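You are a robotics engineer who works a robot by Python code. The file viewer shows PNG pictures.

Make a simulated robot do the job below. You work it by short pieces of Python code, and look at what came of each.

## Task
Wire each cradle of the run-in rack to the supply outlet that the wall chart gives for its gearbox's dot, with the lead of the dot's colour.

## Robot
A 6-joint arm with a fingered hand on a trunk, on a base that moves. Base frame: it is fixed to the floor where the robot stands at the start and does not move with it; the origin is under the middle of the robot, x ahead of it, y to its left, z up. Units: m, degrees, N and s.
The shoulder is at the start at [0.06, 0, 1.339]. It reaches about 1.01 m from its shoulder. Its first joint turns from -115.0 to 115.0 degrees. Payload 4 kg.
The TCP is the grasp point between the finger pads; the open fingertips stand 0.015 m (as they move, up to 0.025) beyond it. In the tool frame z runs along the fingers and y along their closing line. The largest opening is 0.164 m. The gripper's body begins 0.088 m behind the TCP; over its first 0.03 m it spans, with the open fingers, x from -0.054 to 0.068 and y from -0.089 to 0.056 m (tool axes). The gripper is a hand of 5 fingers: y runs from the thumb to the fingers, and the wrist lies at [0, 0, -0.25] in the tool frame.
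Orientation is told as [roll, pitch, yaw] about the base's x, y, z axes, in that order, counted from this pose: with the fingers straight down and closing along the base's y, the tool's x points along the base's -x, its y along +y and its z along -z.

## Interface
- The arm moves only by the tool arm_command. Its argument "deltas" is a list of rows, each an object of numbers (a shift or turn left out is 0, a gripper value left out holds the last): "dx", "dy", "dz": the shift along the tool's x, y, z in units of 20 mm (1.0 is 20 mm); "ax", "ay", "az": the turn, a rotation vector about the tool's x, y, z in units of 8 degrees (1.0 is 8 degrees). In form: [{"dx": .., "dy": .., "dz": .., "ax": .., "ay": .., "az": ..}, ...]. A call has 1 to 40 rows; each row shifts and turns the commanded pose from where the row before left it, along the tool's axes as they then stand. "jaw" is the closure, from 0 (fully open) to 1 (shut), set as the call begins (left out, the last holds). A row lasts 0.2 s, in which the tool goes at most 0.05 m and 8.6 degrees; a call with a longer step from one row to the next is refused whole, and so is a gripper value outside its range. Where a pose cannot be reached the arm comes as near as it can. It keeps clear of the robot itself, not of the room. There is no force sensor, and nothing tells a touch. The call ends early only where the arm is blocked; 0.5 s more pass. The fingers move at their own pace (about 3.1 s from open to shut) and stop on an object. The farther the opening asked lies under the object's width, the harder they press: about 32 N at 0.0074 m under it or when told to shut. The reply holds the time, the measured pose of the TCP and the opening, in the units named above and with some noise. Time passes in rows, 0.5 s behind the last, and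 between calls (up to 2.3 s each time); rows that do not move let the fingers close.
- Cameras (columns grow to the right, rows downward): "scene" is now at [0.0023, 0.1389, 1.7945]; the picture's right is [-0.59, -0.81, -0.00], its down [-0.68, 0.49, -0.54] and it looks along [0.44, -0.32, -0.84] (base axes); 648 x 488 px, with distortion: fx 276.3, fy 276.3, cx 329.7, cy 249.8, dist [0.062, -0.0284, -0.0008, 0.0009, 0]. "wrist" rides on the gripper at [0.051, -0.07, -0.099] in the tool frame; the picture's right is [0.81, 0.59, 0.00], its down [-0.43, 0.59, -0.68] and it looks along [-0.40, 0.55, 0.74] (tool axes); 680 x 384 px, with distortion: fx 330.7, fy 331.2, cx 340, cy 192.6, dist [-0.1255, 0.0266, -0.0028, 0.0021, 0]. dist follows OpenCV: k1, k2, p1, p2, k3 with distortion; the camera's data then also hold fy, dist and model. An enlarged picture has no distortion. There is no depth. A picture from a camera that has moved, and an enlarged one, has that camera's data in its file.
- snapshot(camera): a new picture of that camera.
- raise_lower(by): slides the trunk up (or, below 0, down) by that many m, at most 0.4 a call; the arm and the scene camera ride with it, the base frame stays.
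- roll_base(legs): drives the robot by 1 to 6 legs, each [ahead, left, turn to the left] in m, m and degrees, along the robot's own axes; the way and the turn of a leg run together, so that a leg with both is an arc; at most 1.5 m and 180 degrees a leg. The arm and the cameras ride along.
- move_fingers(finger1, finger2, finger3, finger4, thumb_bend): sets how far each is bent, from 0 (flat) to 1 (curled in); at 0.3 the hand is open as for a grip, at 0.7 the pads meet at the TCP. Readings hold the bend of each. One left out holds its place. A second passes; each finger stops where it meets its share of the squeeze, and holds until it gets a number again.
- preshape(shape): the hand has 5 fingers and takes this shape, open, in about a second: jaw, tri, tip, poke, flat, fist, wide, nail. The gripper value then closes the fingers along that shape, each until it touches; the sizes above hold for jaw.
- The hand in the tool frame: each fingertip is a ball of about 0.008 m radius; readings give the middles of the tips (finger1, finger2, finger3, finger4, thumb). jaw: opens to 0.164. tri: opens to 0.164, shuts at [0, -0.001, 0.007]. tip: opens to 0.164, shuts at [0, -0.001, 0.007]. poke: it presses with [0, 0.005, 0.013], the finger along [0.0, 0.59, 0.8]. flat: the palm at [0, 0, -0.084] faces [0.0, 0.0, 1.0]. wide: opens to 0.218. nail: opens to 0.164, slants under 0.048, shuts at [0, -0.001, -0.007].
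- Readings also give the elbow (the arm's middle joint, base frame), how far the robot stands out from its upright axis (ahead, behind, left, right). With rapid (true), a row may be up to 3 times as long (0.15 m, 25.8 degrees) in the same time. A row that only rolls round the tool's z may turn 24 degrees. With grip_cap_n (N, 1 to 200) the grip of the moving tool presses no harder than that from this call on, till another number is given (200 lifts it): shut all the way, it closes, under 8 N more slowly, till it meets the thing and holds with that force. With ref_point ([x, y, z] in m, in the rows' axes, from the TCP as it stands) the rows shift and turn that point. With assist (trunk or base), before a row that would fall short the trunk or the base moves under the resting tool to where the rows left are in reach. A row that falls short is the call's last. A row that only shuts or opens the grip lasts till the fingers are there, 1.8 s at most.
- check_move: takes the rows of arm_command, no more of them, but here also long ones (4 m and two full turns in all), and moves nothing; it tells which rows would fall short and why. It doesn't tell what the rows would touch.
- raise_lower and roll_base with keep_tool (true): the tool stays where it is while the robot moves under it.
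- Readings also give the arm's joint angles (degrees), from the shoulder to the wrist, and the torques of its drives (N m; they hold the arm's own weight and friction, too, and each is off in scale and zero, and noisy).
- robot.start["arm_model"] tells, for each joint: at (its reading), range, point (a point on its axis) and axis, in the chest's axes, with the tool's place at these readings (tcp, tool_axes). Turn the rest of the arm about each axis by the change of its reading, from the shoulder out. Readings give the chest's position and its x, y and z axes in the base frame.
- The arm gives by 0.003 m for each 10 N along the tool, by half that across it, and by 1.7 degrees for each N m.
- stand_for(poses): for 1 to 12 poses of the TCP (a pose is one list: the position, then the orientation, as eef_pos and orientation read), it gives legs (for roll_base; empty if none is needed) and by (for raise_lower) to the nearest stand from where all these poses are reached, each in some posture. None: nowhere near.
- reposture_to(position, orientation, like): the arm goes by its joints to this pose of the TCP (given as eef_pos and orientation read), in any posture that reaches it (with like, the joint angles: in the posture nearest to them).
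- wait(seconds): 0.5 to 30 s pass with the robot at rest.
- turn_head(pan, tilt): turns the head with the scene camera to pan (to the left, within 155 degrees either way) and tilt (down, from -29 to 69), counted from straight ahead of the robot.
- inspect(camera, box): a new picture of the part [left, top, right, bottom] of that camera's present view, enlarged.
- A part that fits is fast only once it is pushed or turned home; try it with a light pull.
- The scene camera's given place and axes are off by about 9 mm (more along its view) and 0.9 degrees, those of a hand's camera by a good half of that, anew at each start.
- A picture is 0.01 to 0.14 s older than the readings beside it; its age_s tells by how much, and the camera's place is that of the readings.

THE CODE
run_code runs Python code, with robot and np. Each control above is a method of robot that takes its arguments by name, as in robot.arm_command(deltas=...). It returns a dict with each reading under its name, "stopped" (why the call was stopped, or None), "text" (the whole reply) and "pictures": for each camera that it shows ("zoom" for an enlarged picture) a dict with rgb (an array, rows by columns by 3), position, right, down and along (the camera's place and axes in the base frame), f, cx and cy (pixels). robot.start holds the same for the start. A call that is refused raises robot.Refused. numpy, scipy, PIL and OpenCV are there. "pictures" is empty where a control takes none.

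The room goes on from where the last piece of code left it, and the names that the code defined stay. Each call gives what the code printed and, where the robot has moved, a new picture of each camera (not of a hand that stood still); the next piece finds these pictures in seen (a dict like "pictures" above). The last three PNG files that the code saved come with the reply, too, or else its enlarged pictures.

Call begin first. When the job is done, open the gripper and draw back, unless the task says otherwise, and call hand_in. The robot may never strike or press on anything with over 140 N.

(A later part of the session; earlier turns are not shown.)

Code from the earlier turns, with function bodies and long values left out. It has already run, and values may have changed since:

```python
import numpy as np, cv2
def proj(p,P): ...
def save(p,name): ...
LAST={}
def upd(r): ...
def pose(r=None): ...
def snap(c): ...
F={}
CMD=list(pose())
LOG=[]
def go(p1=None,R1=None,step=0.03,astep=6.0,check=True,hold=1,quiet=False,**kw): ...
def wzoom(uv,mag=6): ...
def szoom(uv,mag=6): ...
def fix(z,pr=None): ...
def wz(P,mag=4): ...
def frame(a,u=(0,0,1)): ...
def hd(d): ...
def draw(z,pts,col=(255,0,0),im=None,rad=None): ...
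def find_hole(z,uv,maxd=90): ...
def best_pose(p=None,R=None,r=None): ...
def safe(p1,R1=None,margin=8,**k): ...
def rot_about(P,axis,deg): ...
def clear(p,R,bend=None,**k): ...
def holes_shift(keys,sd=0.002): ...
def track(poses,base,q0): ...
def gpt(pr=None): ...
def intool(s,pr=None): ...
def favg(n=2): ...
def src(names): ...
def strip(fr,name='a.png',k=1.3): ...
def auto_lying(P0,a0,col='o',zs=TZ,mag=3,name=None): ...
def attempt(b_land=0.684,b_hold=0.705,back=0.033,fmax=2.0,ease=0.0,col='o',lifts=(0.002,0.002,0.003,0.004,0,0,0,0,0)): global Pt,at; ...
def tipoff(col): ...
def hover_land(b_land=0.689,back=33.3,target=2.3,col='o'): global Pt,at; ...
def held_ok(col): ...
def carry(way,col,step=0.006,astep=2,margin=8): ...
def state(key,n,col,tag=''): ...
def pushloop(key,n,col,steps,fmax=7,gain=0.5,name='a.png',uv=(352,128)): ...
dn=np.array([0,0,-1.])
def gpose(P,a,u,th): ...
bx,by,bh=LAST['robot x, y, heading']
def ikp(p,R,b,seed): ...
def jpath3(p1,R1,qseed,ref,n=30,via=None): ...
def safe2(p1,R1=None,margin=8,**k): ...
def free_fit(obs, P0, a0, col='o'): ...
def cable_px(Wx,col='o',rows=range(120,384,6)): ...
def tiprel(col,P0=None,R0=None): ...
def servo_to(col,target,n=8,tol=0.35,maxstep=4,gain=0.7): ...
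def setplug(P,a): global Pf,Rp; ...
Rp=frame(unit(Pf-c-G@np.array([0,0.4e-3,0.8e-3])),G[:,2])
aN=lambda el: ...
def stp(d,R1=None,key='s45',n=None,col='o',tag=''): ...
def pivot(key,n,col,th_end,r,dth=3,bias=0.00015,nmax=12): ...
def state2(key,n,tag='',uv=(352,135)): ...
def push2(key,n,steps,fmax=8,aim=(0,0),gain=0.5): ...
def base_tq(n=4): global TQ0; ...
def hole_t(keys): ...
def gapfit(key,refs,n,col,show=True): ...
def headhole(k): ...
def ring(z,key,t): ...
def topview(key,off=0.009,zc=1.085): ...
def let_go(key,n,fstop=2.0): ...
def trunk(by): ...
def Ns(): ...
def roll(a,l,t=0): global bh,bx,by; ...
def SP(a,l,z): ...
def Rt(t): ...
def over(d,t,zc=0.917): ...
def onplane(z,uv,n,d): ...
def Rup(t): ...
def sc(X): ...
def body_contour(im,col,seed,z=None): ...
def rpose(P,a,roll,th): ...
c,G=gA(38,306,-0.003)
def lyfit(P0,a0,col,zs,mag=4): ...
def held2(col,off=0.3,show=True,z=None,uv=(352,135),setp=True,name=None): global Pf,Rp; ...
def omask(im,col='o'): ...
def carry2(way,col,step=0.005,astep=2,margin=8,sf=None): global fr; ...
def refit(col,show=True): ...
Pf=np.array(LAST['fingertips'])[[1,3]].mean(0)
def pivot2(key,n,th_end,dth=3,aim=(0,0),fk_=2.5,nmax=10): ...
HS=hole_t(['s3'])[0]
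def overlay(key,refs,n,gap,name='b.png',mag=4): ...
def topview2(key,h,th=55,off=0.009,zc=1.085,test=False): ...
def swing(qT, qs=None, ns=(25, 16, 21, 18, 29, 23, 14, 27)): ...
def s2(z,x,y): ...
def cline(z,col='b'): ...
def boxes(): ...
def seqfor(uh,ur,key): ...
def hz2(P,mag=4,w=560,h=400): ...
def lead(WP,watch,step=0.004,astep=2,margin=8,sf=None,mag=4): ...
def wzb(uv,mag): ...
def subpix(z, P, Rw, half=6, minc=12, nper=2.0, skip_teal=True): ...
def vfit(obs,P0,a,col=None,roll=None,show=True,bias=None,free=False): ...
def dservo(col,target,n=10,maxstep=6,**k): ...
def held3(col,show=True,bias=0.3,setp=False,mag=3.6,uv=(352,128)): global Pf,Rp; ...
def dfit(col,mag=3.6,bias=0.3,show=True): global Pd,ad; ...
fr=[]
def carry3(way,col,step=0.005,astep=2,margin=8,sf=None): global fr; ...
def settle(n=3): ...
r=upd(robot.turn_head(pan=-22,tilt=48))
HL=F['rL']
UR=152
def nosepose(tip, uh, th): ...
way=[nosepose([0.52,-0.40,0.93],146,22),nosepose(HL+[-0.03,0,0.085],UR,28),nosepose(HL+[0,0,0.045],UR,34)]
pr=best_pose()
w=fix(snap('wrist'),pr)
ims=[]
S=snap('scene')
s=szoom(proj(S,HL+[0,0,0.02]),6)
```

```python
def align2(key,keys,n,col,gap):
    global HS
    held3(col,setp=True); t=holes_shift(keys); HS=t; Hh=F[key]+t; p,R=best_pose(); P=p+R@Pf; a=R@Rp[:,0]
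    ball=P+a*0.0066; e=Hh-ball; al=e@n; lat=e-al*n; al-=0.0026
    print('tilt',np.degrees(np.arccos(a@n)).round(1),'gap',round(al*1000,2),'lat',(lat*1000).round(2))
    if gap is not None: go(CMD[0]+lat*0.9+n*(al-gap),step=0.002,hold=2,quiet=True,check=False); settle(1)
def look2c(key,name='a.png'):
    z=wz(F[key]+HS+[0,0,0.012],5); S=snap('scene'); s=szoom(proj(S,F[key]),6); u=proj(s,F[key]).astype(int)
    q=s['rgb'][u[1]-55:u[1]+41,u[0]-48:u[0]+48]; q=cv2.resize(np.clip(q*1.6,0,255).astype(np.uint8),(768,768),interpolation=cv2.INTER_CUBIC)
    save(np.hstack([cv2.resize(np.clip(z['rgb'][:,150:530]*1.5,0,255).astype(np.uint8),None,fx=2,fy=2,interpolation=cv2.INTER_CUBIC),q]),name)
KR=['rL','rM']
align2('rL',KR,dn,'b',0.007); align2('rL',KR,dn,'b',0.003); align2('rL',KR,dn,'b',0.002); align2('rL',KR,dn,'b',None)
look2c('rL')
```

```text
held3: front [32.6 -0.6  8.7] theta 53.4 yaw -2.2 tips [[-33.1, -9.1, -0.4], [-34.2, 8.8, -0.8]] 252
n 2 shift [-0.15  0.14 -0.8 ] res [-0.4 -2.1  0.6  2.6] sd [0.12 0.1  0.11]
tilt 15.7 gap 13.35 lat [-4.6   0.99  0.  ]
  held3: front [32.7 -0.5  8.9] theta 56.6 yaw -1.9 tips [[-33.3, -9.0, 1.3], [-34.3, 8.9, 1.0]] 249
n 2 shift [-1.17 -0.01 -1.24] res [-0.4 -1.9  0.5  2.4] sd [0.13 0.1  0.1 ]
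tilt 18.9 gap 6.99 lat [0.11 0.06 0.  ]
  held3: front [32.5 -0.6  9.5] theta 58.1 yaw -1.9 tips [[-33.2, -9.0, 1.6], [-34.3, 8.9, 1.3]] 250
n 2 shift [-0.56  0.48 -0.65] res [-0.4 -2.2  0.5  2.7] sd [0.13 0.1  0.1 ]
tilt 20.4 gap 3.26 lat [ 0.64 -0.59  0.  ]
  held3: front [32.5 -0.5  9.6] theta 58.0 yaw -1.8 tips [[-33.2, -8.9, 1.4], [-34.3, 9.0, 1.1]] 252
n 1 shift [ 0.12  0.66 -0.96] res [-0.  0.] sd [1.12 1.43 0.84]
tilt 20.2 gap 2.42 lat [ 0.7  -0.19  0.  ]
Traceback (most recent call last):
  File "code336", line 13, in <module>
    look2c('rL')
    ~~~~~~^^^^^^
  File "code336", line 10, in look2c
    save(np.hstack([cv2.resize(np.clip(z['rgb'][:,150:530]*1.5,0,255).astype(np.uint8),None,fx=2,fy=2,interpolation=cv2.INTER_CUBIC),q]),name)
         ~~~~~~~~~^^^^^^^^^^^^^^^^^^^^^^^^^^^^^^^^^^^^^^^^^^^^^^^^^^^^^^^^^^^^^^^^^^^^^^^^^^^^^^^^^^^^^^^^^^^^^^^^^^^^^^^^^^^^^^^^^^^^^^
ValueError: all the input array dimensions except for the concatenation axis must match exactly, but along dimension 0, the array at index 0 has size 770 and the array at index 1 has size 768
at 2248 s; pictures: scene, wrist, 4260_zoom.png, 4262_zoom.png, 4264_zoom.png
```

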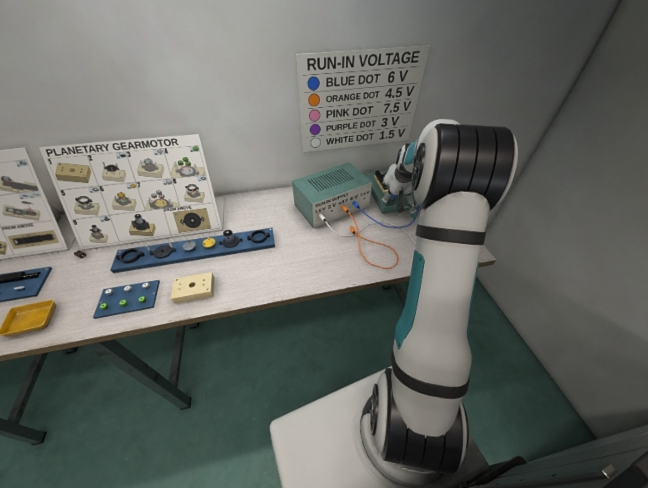

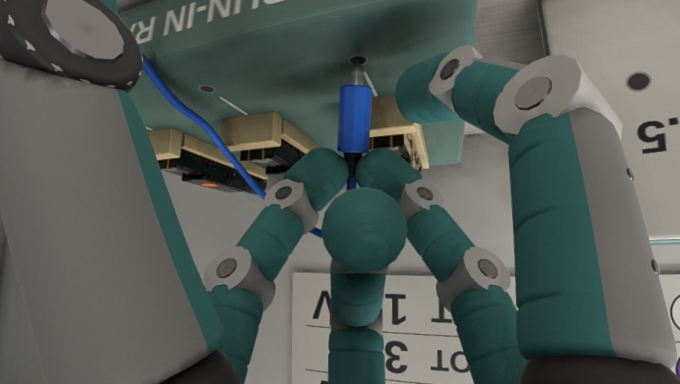

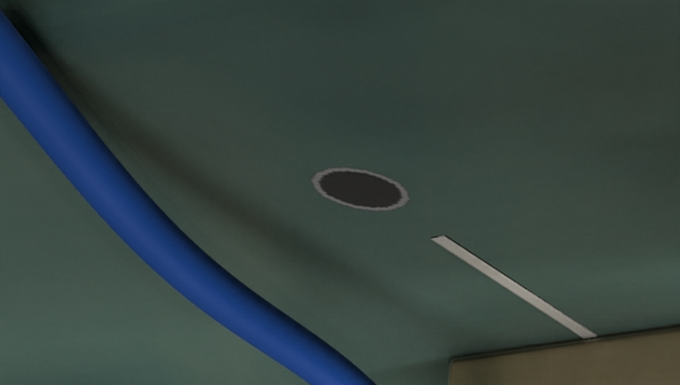

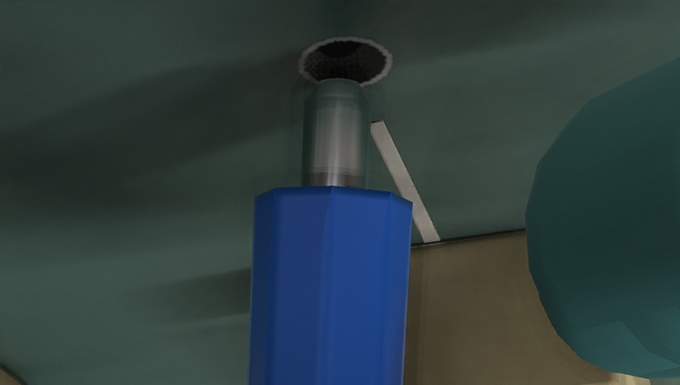

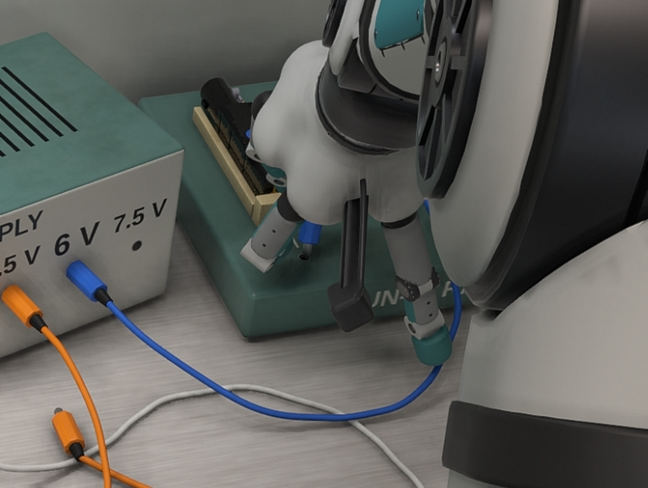

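```python
def look2c(key,name='b.png'):
    z=wz(F[key]+HS+[0,0,0.012],5); S=snap('scene'); s=szoom(proj(S,F[key]),6); u=proj(s,F[key]).astype(int)
    q=s['rgb'][u[1]-55:u[1]+41,u[0]-48:u[0]+48]; q=cv2.resize(np.clip(q*1.6,0,255).astype(np.uint8),(768,768),interpolation=cv2.INTER_CUBIC)
    save(np.hstack([cv2.resize(np.clip(z['rgb'][:384,150:530]*1.5,0,255).astype(np.uint8),None,fx=2,fy=2,interpolation=cv2.INTER_CUBIC),q]),name)
def st3(key,n,col,tag='',uv=(352,112),mag=3.2):
    z=held3(col,show=False,setp=True,uv=uv,mag=mag); p,R=best_pose(); P=p+R@Pf; a=R@Rp[:,0]; Hh=F[key]+HS; B=frame(n,R@G[:,2])
    ball=(P+a*0.0066-Hh)@B*1000; T=np.array(LAST['fingertips'])[[1,3]]; v=(T-Pf)@frame(Rp[:,0],G[:,2])*1000; mid=(p+R@T.mean(0)-Hh)@B*1000; f_=favg(2)@B
    print(tag,'ball',ball.round(1),'tilt(l,u)',np.degrees(np.arcsin(a@B[:,1:])).round(1),'theta',np.degrees(np.arccos(Rp[2,0])).round(1),'tips',v.mean(0).round(1),round(v[1,1]-v[0,1],1),'mid',mid.round(1),'F',f_.round(1))
    fr.append(np.clip(z['rgb'][:384,190:490]*1.4,0,255).astype(np.uint8)); return dict(ball=ball,a=a,B=B,f=f_,mid=mid,v=v)
go(CMD[0]+hd(UR-90)*0.0006,step=0.002,hold=2,quiet=True,check=False); base_tq(3); fr=[]
r=st3('rL',dn,'b','start')
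for i in range(5):
    go(CMD[0]+dn*0.0011,step=0.002,hold=2,quiet=True,check=False); r=st3('rL',dn,'b','dn')
    if r['f'][0]>1.5: break
strip(fr[-5:],k=1.0); look2c('rL')
```

```text
start ball [-5.3 -1.7  0.4] tilt(l,u) [-1.9 21.1] theta 59.0 tips [-33.8  -0.    1.8] 17.9 mid [-43.5  -0.4 -12.5] F [0.  0.3 0.1]
dn ball [-3.5 -0.8  0.4] tilt(l,u) [-1.8 20.2] theta 58.1 tips [-33.7   0.    1.1] 17.9 mid [-41.8   0.5 -12.4] F [-0.2 -0.7  0.2]
dn ball [-2.1  1.   0. ] tilt(l,u) [-0.8 19.9] theta 57.8 tips [-33.5  -0.    1.7] 17.9 mid [-40.4   1.5 -12.1] F [-0.1 -0.1  1.5]
dn ball [-1.7  0.7  0.2] tilt(l,u) [-2.  18.5] theta 56.4 tips [-33.2   0.    0.9] 17.9 mid [-39.7   2.1 -11.7] F [ 1.1 -0.7  1.4]
dn ball [-1.8  1.2  0.3] tilt(l,u) [-1.7 19. ] theta 56.8 tips [-32.8   0.    1.1] 17.9 mid [-39.4   2.4 -11.5] F [ 2.  -0.3  2.2]
at 2256 s; pictures: scene, wrist, a.png, b.png
```

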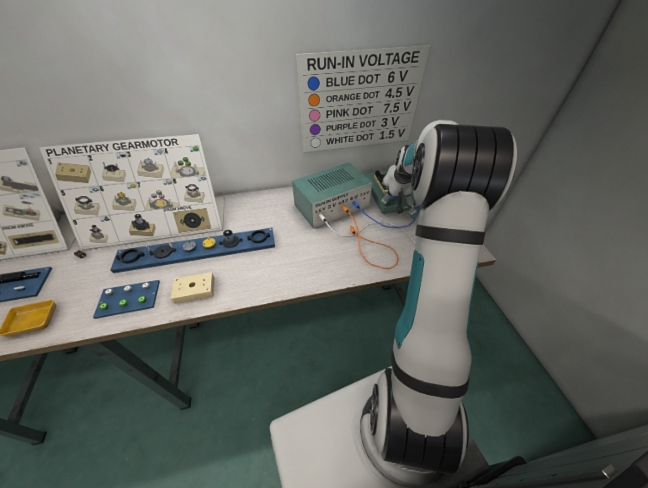

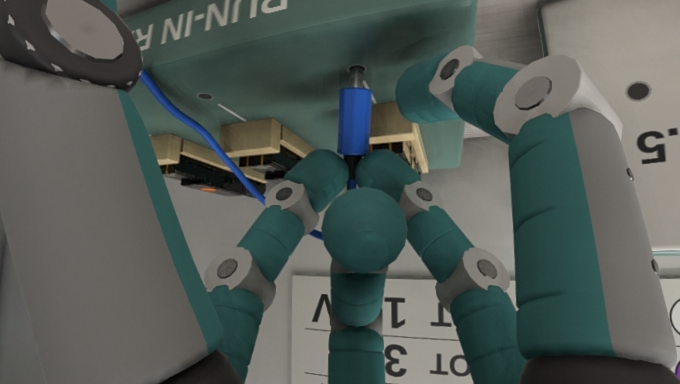

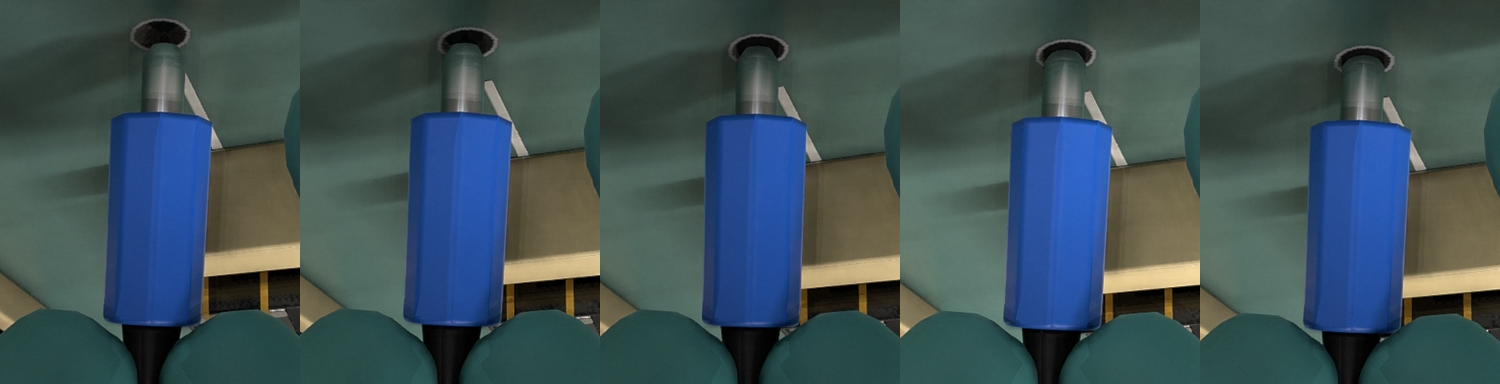

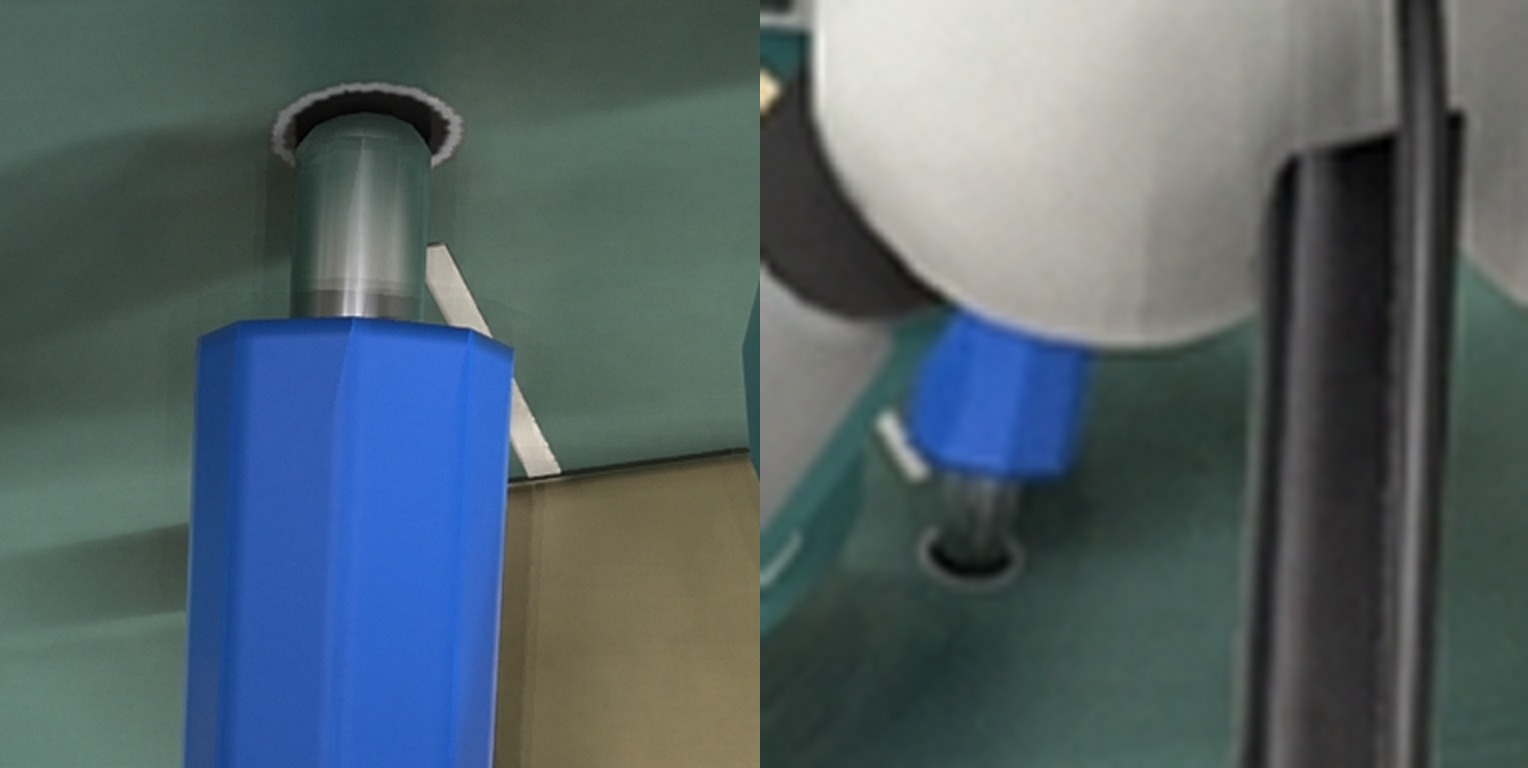

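```python
def arc(key,n,col,r,step=2.2,nmax=9,fk_=1.5):
    for i in range(nmax):
        B=r['B']; lat=r['mid'][1:]-r['ball'][1:]*0.5
        if np.linalg.norm(lat)<0.9: break
        d=-lat*min(1,step/np.linalg.norm(lat)); L=np.linalg.norm(r['mid']-r['ball'])
        rise=np.sqrt(L**2-(lat+d)@(lat+d))-np.sqrt(L**2-lat@lat)
        ax_=-rise+np.clip((fk_-r['f'][0])*0.25,-0.4,0.4)
        go(CMD[0]+B@np.r_[ax_,d]/1000,step=0.0015,hold=2,quiet=True,check=False); r=st3(key,n,col,'arc')
        if np.hypot(*r['ball'][1:])>2.6 or r['f'][0]>5: print('stop'); break
    return r
fr=[]; r=arc('rL',dn,'b',r,nmax=4)
strip(fr[-5:],k=1.0); look2c('rL')
```

```text
arc ball [-2.6  0.4 -0.1] tilt(l,u) [-0.6 15.9] theta 53.8 tips [-33.3  -0.6   1. ] 19.1 mid [-41.3   0.3 -10.1] F [ 1.1 -1.1  1.5]
arc ball [-1.7 -0.6  0.1] tilt(l,u) [-1.1 14.2] theta 52.1 tips [-32.5  -0.1   2.2] 18.3 mid [-40.1   0.   -7.5] F [ 1.4 -0.1  1.5]
arc ball [-1.4  0.3  0.5] tilt(l,u) [-0.4  8. ] theta 45.9 tips [-32.3  -0.1   0.3] 18.3 mid [-40.    0.4  -4.7] F [ 0.8 -1.   1.2]
arc ball [-0.6  1.1  0.4] tilt(l,u) [-0.2  5.9] theta 43.7 tips [-32.5  -0.1   0.6] 18.3 mid [-39.6   1.1  -3. ] F [ 0.7 -1.   1.1]
at 2261 s; pictures: scene, wrist, a.png, b.png
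```

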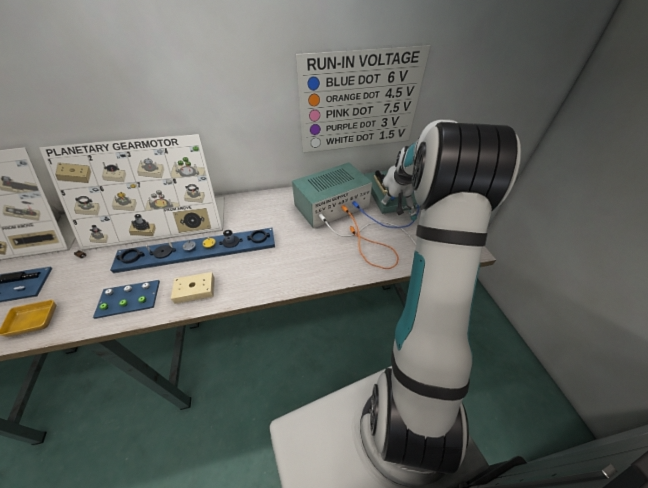

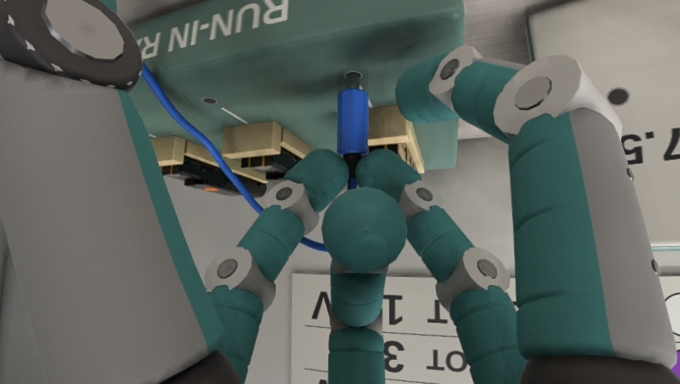

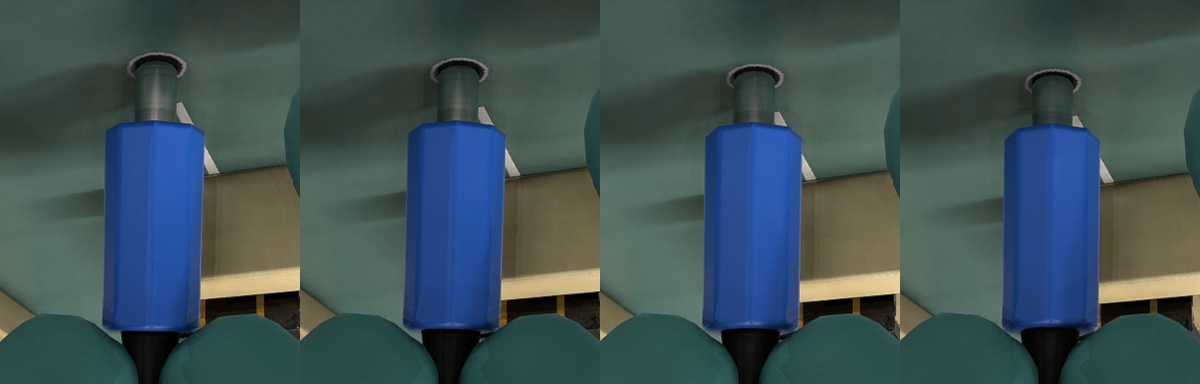

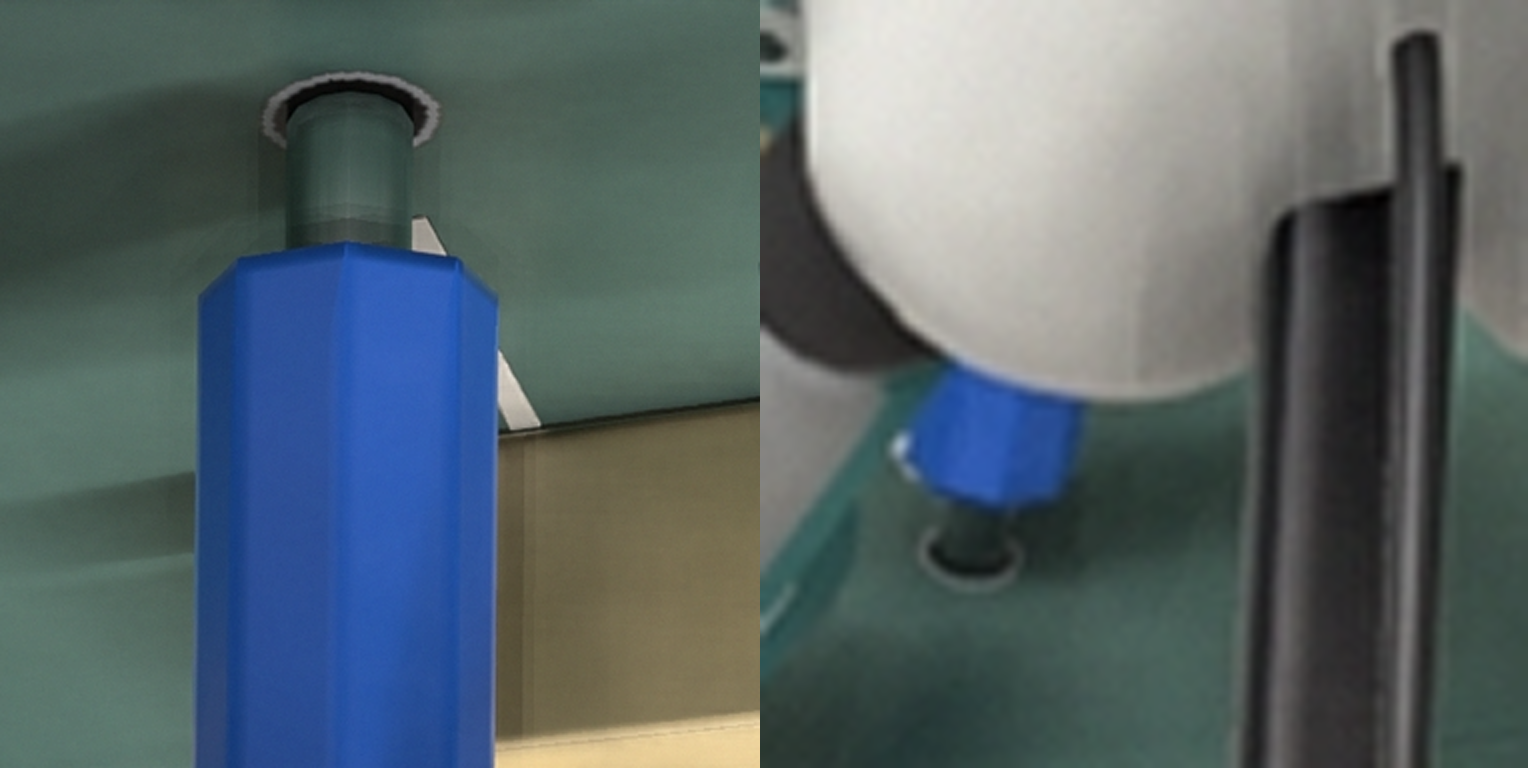

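```python
fr=[]; r=arc('rL',dn,'b',r,nmax=3)
for i in range(2):
    go(CMD[0]+dn*0.0008,step=0.002,hold=2,quiet=True,check=False); r=st3('rL',dn,'b','dn')
    if r['f'][0]>2: break
def pivot3(key,n,col,th_end,r,dth=3,nmax=10):
    for i in range(nmax):
        th=np.degrees(np.arccos(CMD[1][:,2]@n))
        if th<th_end+0.5: break
        Pc=CMD[0]+CMD[1]@np.array(LAST['fingertips'])[[1,3]].mean(0)
        p1,R1=rot_about(Pc,np.cross(CMD[1][:,2],n),min(dth,th-th_end)); B=r['B']
        corr=np.clip(-r['mid'][1:]*0.5,-0.8,0.8)/1000
        go(p1+B[:,1:]@corr+n*(0.00025 if r['f'][0]<2.5 else 0),R1,step=0.002,astep=1.5,hold=2,quiet=True,check=False)
        r=st3(key,n,col,f'piv {th-dth:.0f}')
        if r['f'][0]>6.5 or np.hypot(*r['ball'][1:])>3: print('stop'); break
    return r
r=pivot3('rL',dn,'b',28,r)
strip(fr[-5:],k=1.0); look2c('rL')
```

```text
arc ball [-1.   0.7  0. ] tilt(l,u) [-0.1  3.2] theta 41.2 tips [-32.8  -0.5   1.1] 17.8 mid [-40.4   0.3  -1.1] F [ 2.4 -0.6  0.9]
arc ball [-1.1  0.7  0.6] tilt(l,u) [0.2 1.9] theta 39.8 tips [-33.1   0.5   1.5] 17.2 mid [-40.8   1.1   0.8] F [ 1.5 -0.5  0.9]
dn ball [-1.1  0.9  0.6] tilt(l,u) [0.4 2.3] theta 40.1 tips [-33.1   0.4   0.9] 17.8 mid [-40.8   1.1  -0.1] F [ 2.5 -0.6  1.3]
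piv 35 ball [-0.8  0.3  0.9] tilt(l,u) [-0.1  3.1] theta 37.9 tips [-32.8   0.4   1.3] 17.8 mid [-40.2   0.7   0. ] F [ 2.6 -0.3  1.9]
piv 32 ball [-0.5  0.7  1. ] tilt(l,u) [1.2 2.3] theta 34.1 tips [-32.8   0.4   0.6] 17.8 mid [-39.9   0.3   0. ] F [ 1.  -0.5  2. ]
piv 29 ball [-1.2  1.2  0.5] tilt(l,u) [2.8 1.8] theta 30.9 tips [-32.7   0.3   0.4] 18.1 mid [-40.5  -0.4  -0.4] F [-0.3 -0.3  3.3]
piv 26 ball [-1.4  0.5  0.2] tilt(l,u) [1.4 2. ] theta 30.1 tips [-32.8  -0.    0.2] 18.7 mid [-40.8  -0.5  -1. ] F [ 0.9 -0.4  3.5]
at 2271 s; pictures: scene, wrist, a.png, b.png
```

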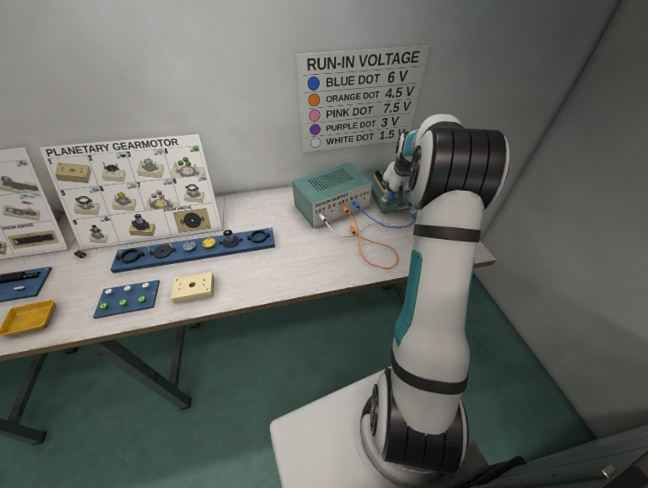

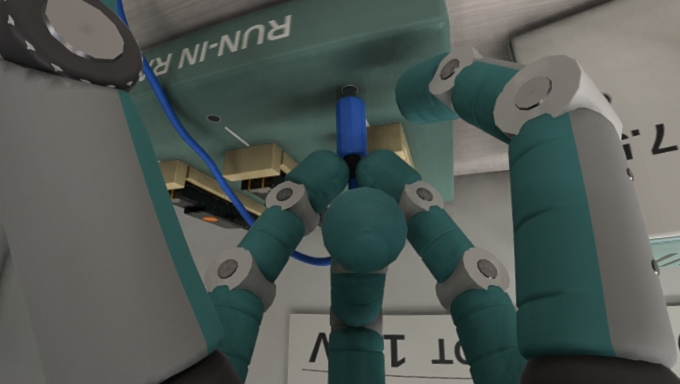

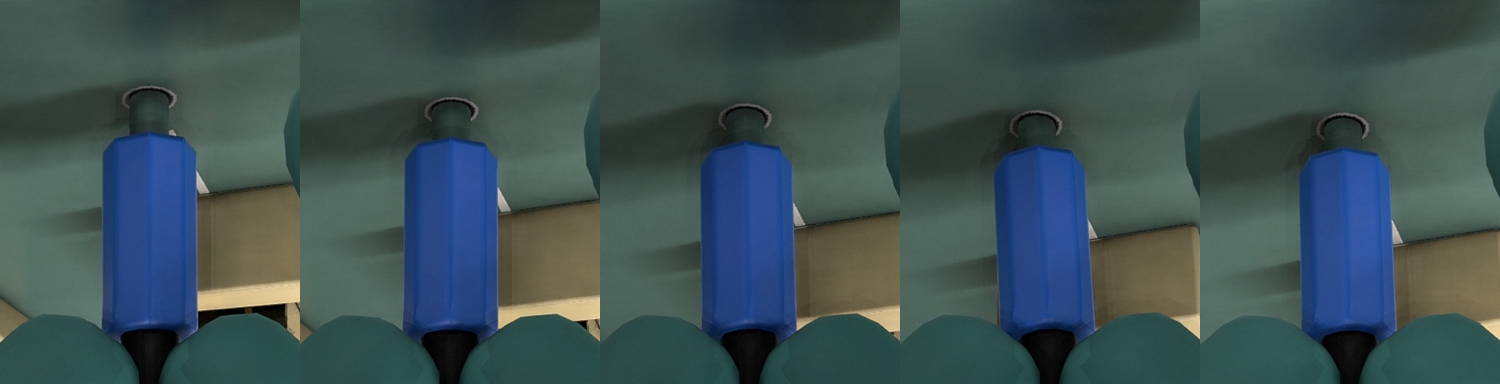

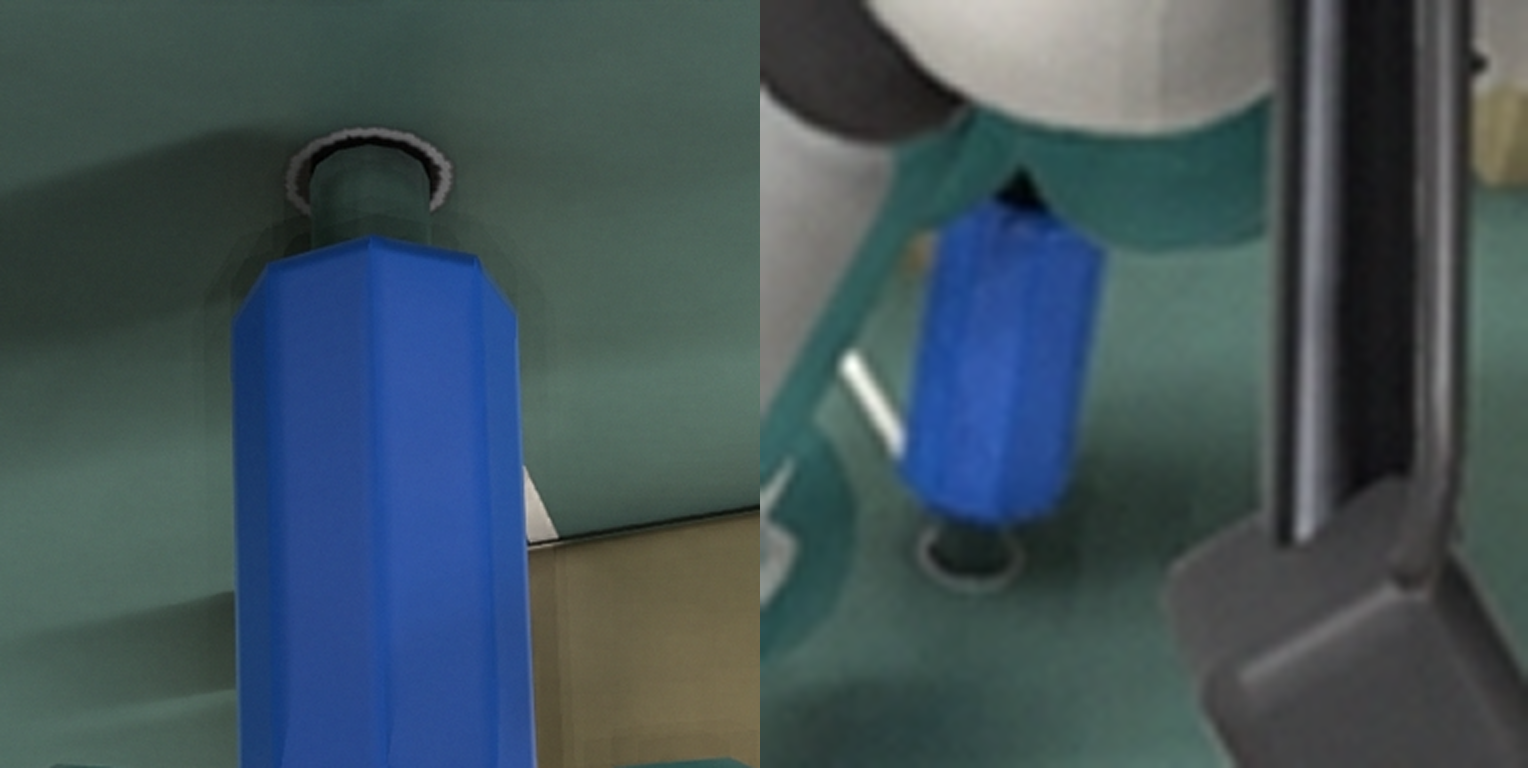

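```python
fr=[]; go(CMD[0]+dn*0.0006,step=0.002,hold=2,quiet=True,check=False); r=st3('rL',dn,'b','dn')
r=pivot3('rL',dn,'b',19,r); print(clear(*CMD,n=3))
HS=hole_t(['rM'])[0]; print(HS); g=gapfit('rL',['rM'],dn,'b')
PfP,RpP=Pf.copy(),Rp.copy(); Pf=np.array(LAST['fingertips'])[[1,3]].mean(0); base_tq(3); fr=[]
m,f_=push2('rL',dn,[0.001]*6,fmax=6.0,aim=(0.3,0.3)); g=gapfit('rL',['rM'],dn,'b')
strip([np.clip(f*1.4,0,255).astype(np.uint8) for f in fr[-5:]],k=1.0); look2c('rL')
```

```text
dn ball [-1.1  0.7  0.5] tilt(l,u) [1.5 2.2] theta 30.3 tips [-32.8  -0.    0.2] 18.7 mid [-40.4  -0.4  -0.7] F [ 0.6 -0.4  3.6]
piv 25 ball [-1.5  0.6  0.6] tilt(l,u) [0.7 1.9] theta 26.9 tips [-32.6  -0.    0.4] 18.8 mid [-40.7   0.1  -0.3] F [ 0.1 -0.5  4.3]
piv 22 ball [-1.6  1.1  0.7] tilt(l,u) [1.1 1.7] theta 23.6 tips [-32.4  -0.    0.5] 18.7 mid [-40.6   0.3   0. ] F [-0.  -0.3  4.5]
piv 19 ball [-0.8  0.5  1.2] tilt(l,u) [1.6 2.4] theta 21.6 tips [-30.9   0.7   2. ] 20.4 mid [-38.3   0.2   1.6] F [-1.4 -0.5  3.3]
[(19.3, 'rack', 'f1.3.00'), (26.8, 'cradlerL', 'f2.3.00'), (30.8, 'supply', 'f2.1.00')]
[-0.0003  0.0001 -0.0007]
   gap 6.71 yaw 1.7 lat -0.36 rms 0.35 holes 1 [-0.3  0.1 -0.7]
start mid [-36.3  -2.7   2. ] shear [ 1.1 17.9  0.7] F [-0.8  0.   0.6] [0.69, 0.69]
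0.001 mid [-35.3  -1.6   0.5] shear [ 1.2 17.6  1.5] F [2.4 0.  0.7] [0.68, 0.69]
0.001 mid [-36.8  -0.4   1.5] shear [-0.1 17.  -3.2] F [4.  0.9 1.5] [0.69, 0.69]
0.001 mid [-37.6   0.2   0.9] shear [ 0.7 17.4 -2.6] F [4.5 0.7 1.2] [0.69, 0.69]
0.001 mid [-37.5  -0.3   0.2] shear [ 0.7 16.6 -2.7] F [6.5 1.  2. ] [0.69, 0.69]
force limit
   gap 8.06 yaw -0.1 lat -0.41 rms 0.88 holes 1 [ 0.3 -0.2  0.2]
at 2285 s; pictures: scene, wrist, a.png, b.png
```

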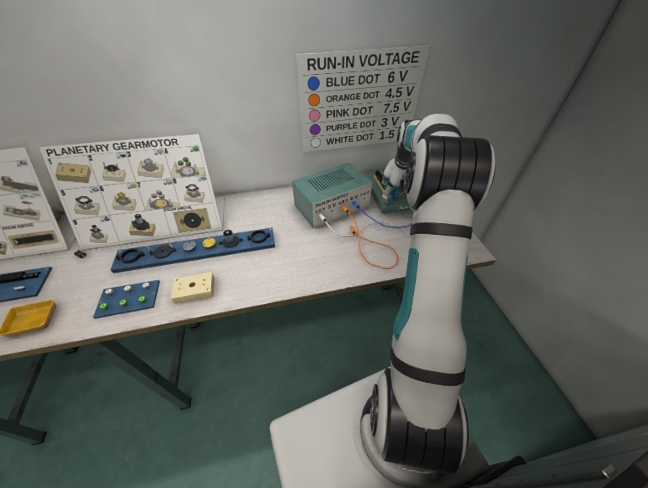

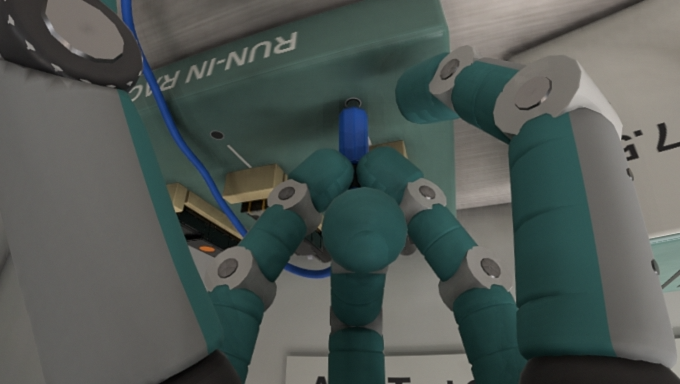

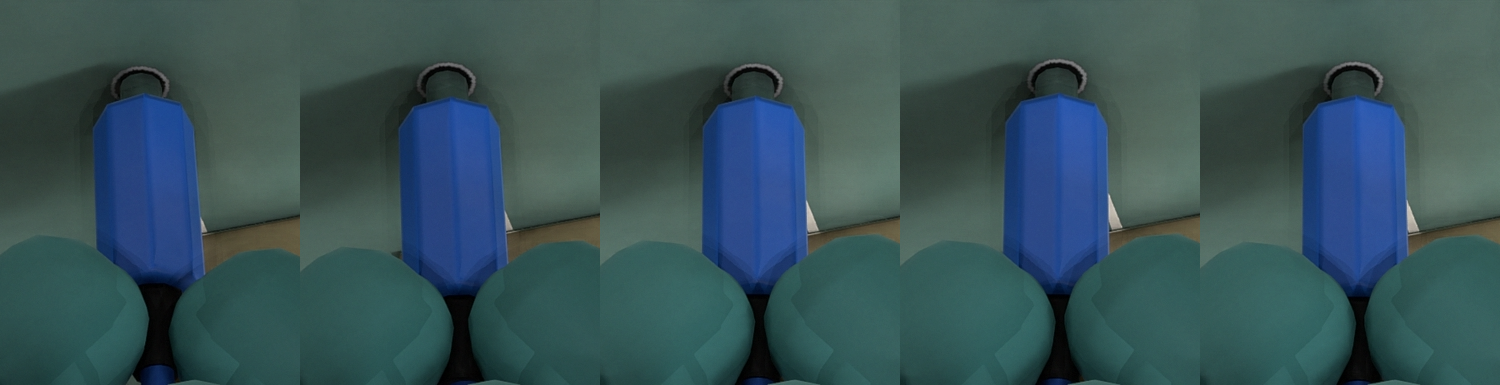

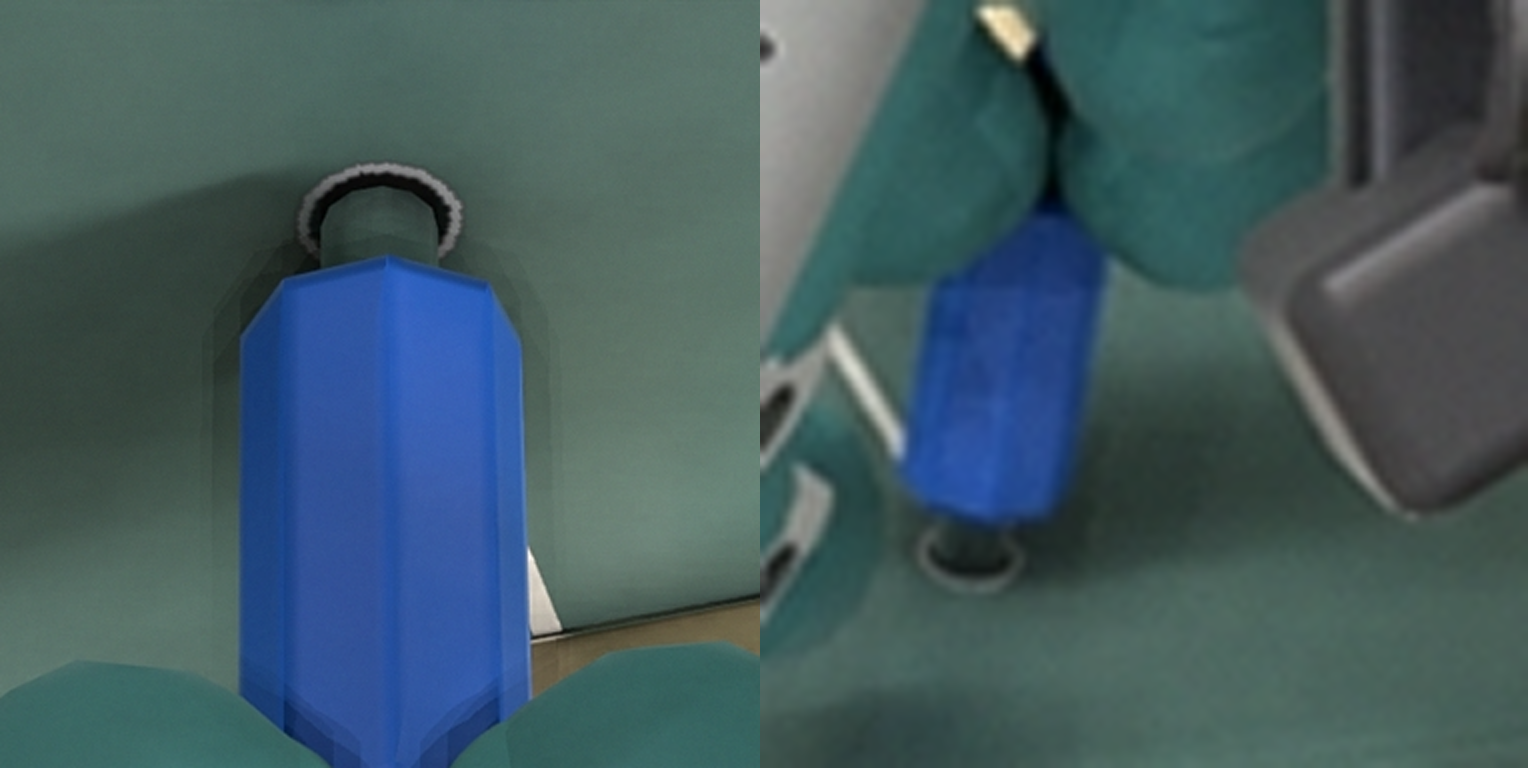

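```python
Pf,Rp=PfP.copy(),RpP.copy()
for i in range(2): z=held3('b',setp=True,uv=(352,135),mag=3.6)
p,R=best_pose(); P=p+R@Pf; a=R@Rp[:,0]; B=frame(dn,R@G[:,2]); print('ball',((P+a*0.0066-F['rL']-HS)@B*1000).round(1),'tilt',np.degrees(np.arcsin(a@B[:,1:])).round(1))
def overlay2(name='b.png',mag=4):
    z=intool(fix(wzoom((352,140),mag))); im=cv2.resize(np.clip(z['rgb']*1.4,0,255).astype(np.uint8),None,fx=2,fy=2,interpolation=cv2.INTER_CUBIC); k=np.linspace(0,2*np.pi,40)
    def poly(Pts,col): cv2.polylines(im,[np.array([(proj(z,X)+.5)*2-.5 for X in Pts]).round().astype(np.int32)],False,col,1)
    for s_,r_ in ((-0.0066,0.0026),(0,0.0063),(0.026,0.0063),(0.026,0.0039),(0.036,0.0026)): poly([Pf-Rp[:,0]*s_+r_*(np.cos(a)*Rp[:,1]+np.sin(a)*Rp[:,2]) for a in k],(255,255,0))
    for X in np.array(LAST['fingertips'])[[1,3]]: poly([X+0.008*(np.cos(a)*z['right']+np.sin(a)*z['down']) for a in k],(255,0,0))
    save(im,name)
overlay2()
```

```text
held3: front [28.3 -0.2 -9.3] theta 27.4 yaw 0.2 tips [[-29.3, -8.3, 7.0], [-29.0, 8.3, 4.2]] 154
  held3: front [28.3 -0.2 -9.3] theta 27.7 yaw 0.2 tips [[-29.3, -8.3, 7.1], [-29.0, 8.3, 4.4]] 154
ball [-1.5 -0.3 -0. ] tilt [0.1 8.6]
at 2285 s; pictures: b.png
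```

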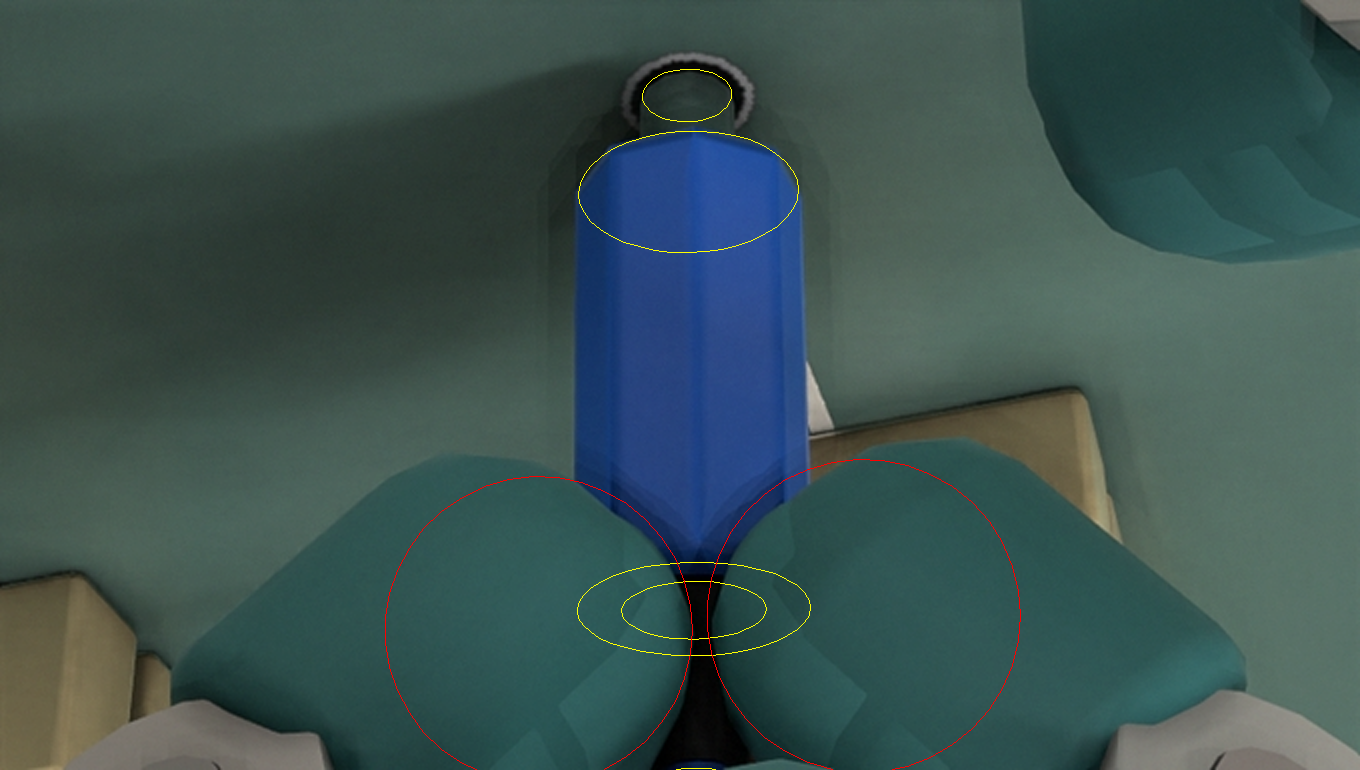

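```python
def st4(key,n,col,tag='',uv=(352,135),mag=3.6):
    global Pf,Rp
    z=held3(col,show=False,setp=True,uv=uv,mag=mag); p,R=best_pose(); P=p+R@Pf; a=R@Rp[:,0]; Hh=F[key]+HS; B=frame(n,R@G[:,2])
    ball=(P+a*0.0066-Hh)@B*1000; T=np.array(LAST['fingertips'])[[1,3]]; v=(T-Pf)@frame(Rp[:,0],G[:,2])*1000; mid=(p+R@T.mean(0)-Hh)@B*1000
    keep=Pf; Pf=T.mean(0); f_=favg(2)@B; Pf=keep; tilt=np.degrees(np.arcsin(a@B[:,1:]))
    print(tag,'ball',ball.round(1),'tilt(l,u)',tilt.round(1),'tips',v.mean(0).round(1),'shear',(v[1]-v[0]).round(1),'mid',mid.round(1),'F',f_.round(1))
    fr.append(np.clip(z['rgb'][:384,190:490]*1.4,0,255).astype(np.uint8)); return dict(ball=ball,a=a,B=B,f=f_,mid=mid,v=v,tilt=tilt)
fr=[]; r=st4('rL',dn,'b','now')
for i in range(4):
    if r['tilt'][1]<1.2: break
    go(CMD[0]+B[:,2]*min(0.002,np.radians(r['tilt'][1])*0.036),step=0.001,hold=2,quiet=True,check=False); r=st4('rL',dn,'b','u')
    if r['v'][:,2].mean()>8: print('slipping'); break
strip(fr[-5:],k=1.0)
```

```text
now ball [-1.5 -0.3  0. ] tilt(l,u) [0.2 8.6] tips [-29.2  -0.    5.7] shear [ 0.3 16.6 -2.7] mid [-37.7  -0.5   0.3] F [7.  0.9 1.6]
u ball [-0.9 -0.2  0.8] tilt(l,u) [-0.2  6.6] tips [-28.8  -0.1   4.8] shear [-0.5 16.9 -0.7] mid [-36.6  -0.2   1.5] F [6.6 1.4 1.8]
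u ball [0.  0.1 0.8] tilt(l,u) [-0.4  2.8] tips [-29.3   0.2   5. ] shear [-0.8 17.4 -0.6] mid [-36.    0.5   4. ] F [4.2 0.8 1.5]
u ball [0.1 0.1 0.1] tilt(l,u) [-0.7 -0.8] tips [-29.6   0.2   5. ] shear [-0.9 17.4 -0.7] mid [-36.    0.7   5.7] F [4.7 0.9 1.4]
at 2289 s; pictures: scene, wrist, a.png
```

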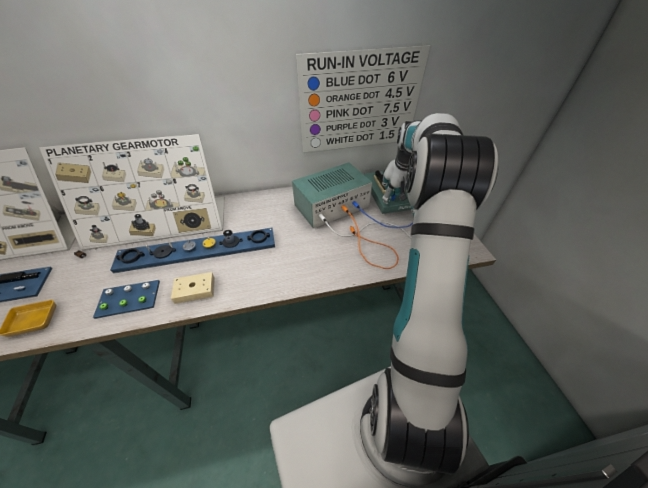

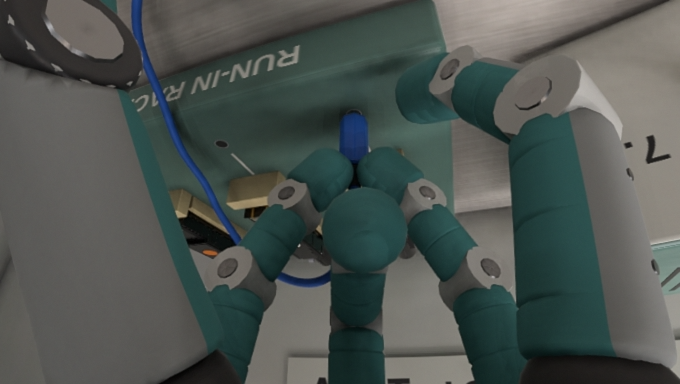

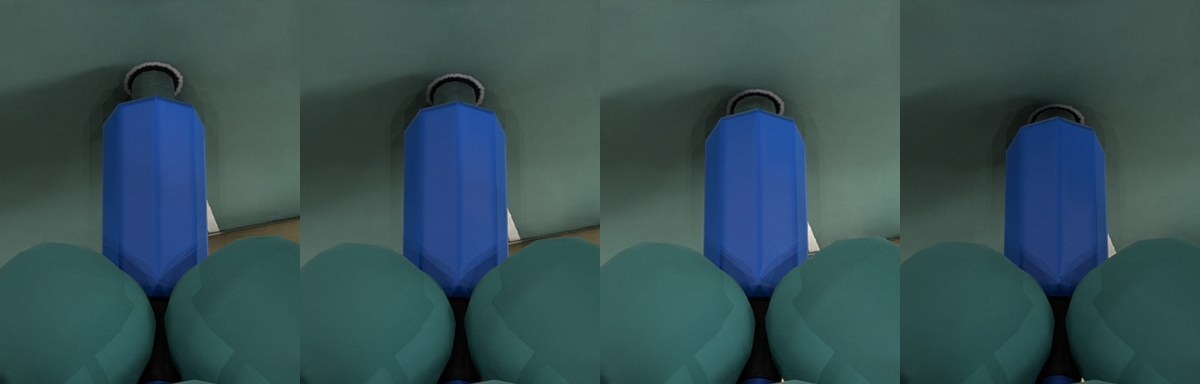

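```python
def push3(key,n,col,r,nmax=8,d=0.0008,fmax=8.5,offmax=7.5,gain=0.4):
    for i in range(nmax):
        B=r['B']; corr=np.clip(np.radians(r['tilt'])*36*gain,-1,1)/1000
        go(CMD[0]+n*d+B[:,1:]@corr,step=0.001,hold=2,quiet=True,check=False); r=st4(key,n,col,'push')
        if r['f'][0]>fmax: print('force limit'); break
        if abs(r['v'][:,2].mean())>offmax or abs(r['v'][1,2]-r['v'][0,2])>6: print('slipping'); break
    return r
fr=[]; r=push3('rL',dn,'b',r,nmax=6,fmax=8)
strip(fr[-5:],k=1.0)
```

```text
push ball [ 0.8  0.6 -0.5] tilt(l,u) [-0.7 -1.1] tips [-29.6   0.2   5. ] shear [-0.8 17.4 -0.7] mid [-35.3   1.2   5.2] F [4.3 0.8 1.1]
push ball [0.9 0.2 0.4] tilt(l,u) [-0.5  0.5] tips [-29.3   0.2   5. ] shear [-0.8 17.4 -0.7] mid [-35.    0.7   5.2] F [6.6 1.2 0.8]
push ball [ 1.3 -0.5  0.7] tilt(l,u) [-0.5  0.6] tips [-29.2   0.2   5. ] shear [-0.8 17.4 -0.7] mid [-34.5  -0.    5.4] F [8.3 0.8 0.9]
force limit
at 2293 s; pictures: scene, wrist, a.png
```

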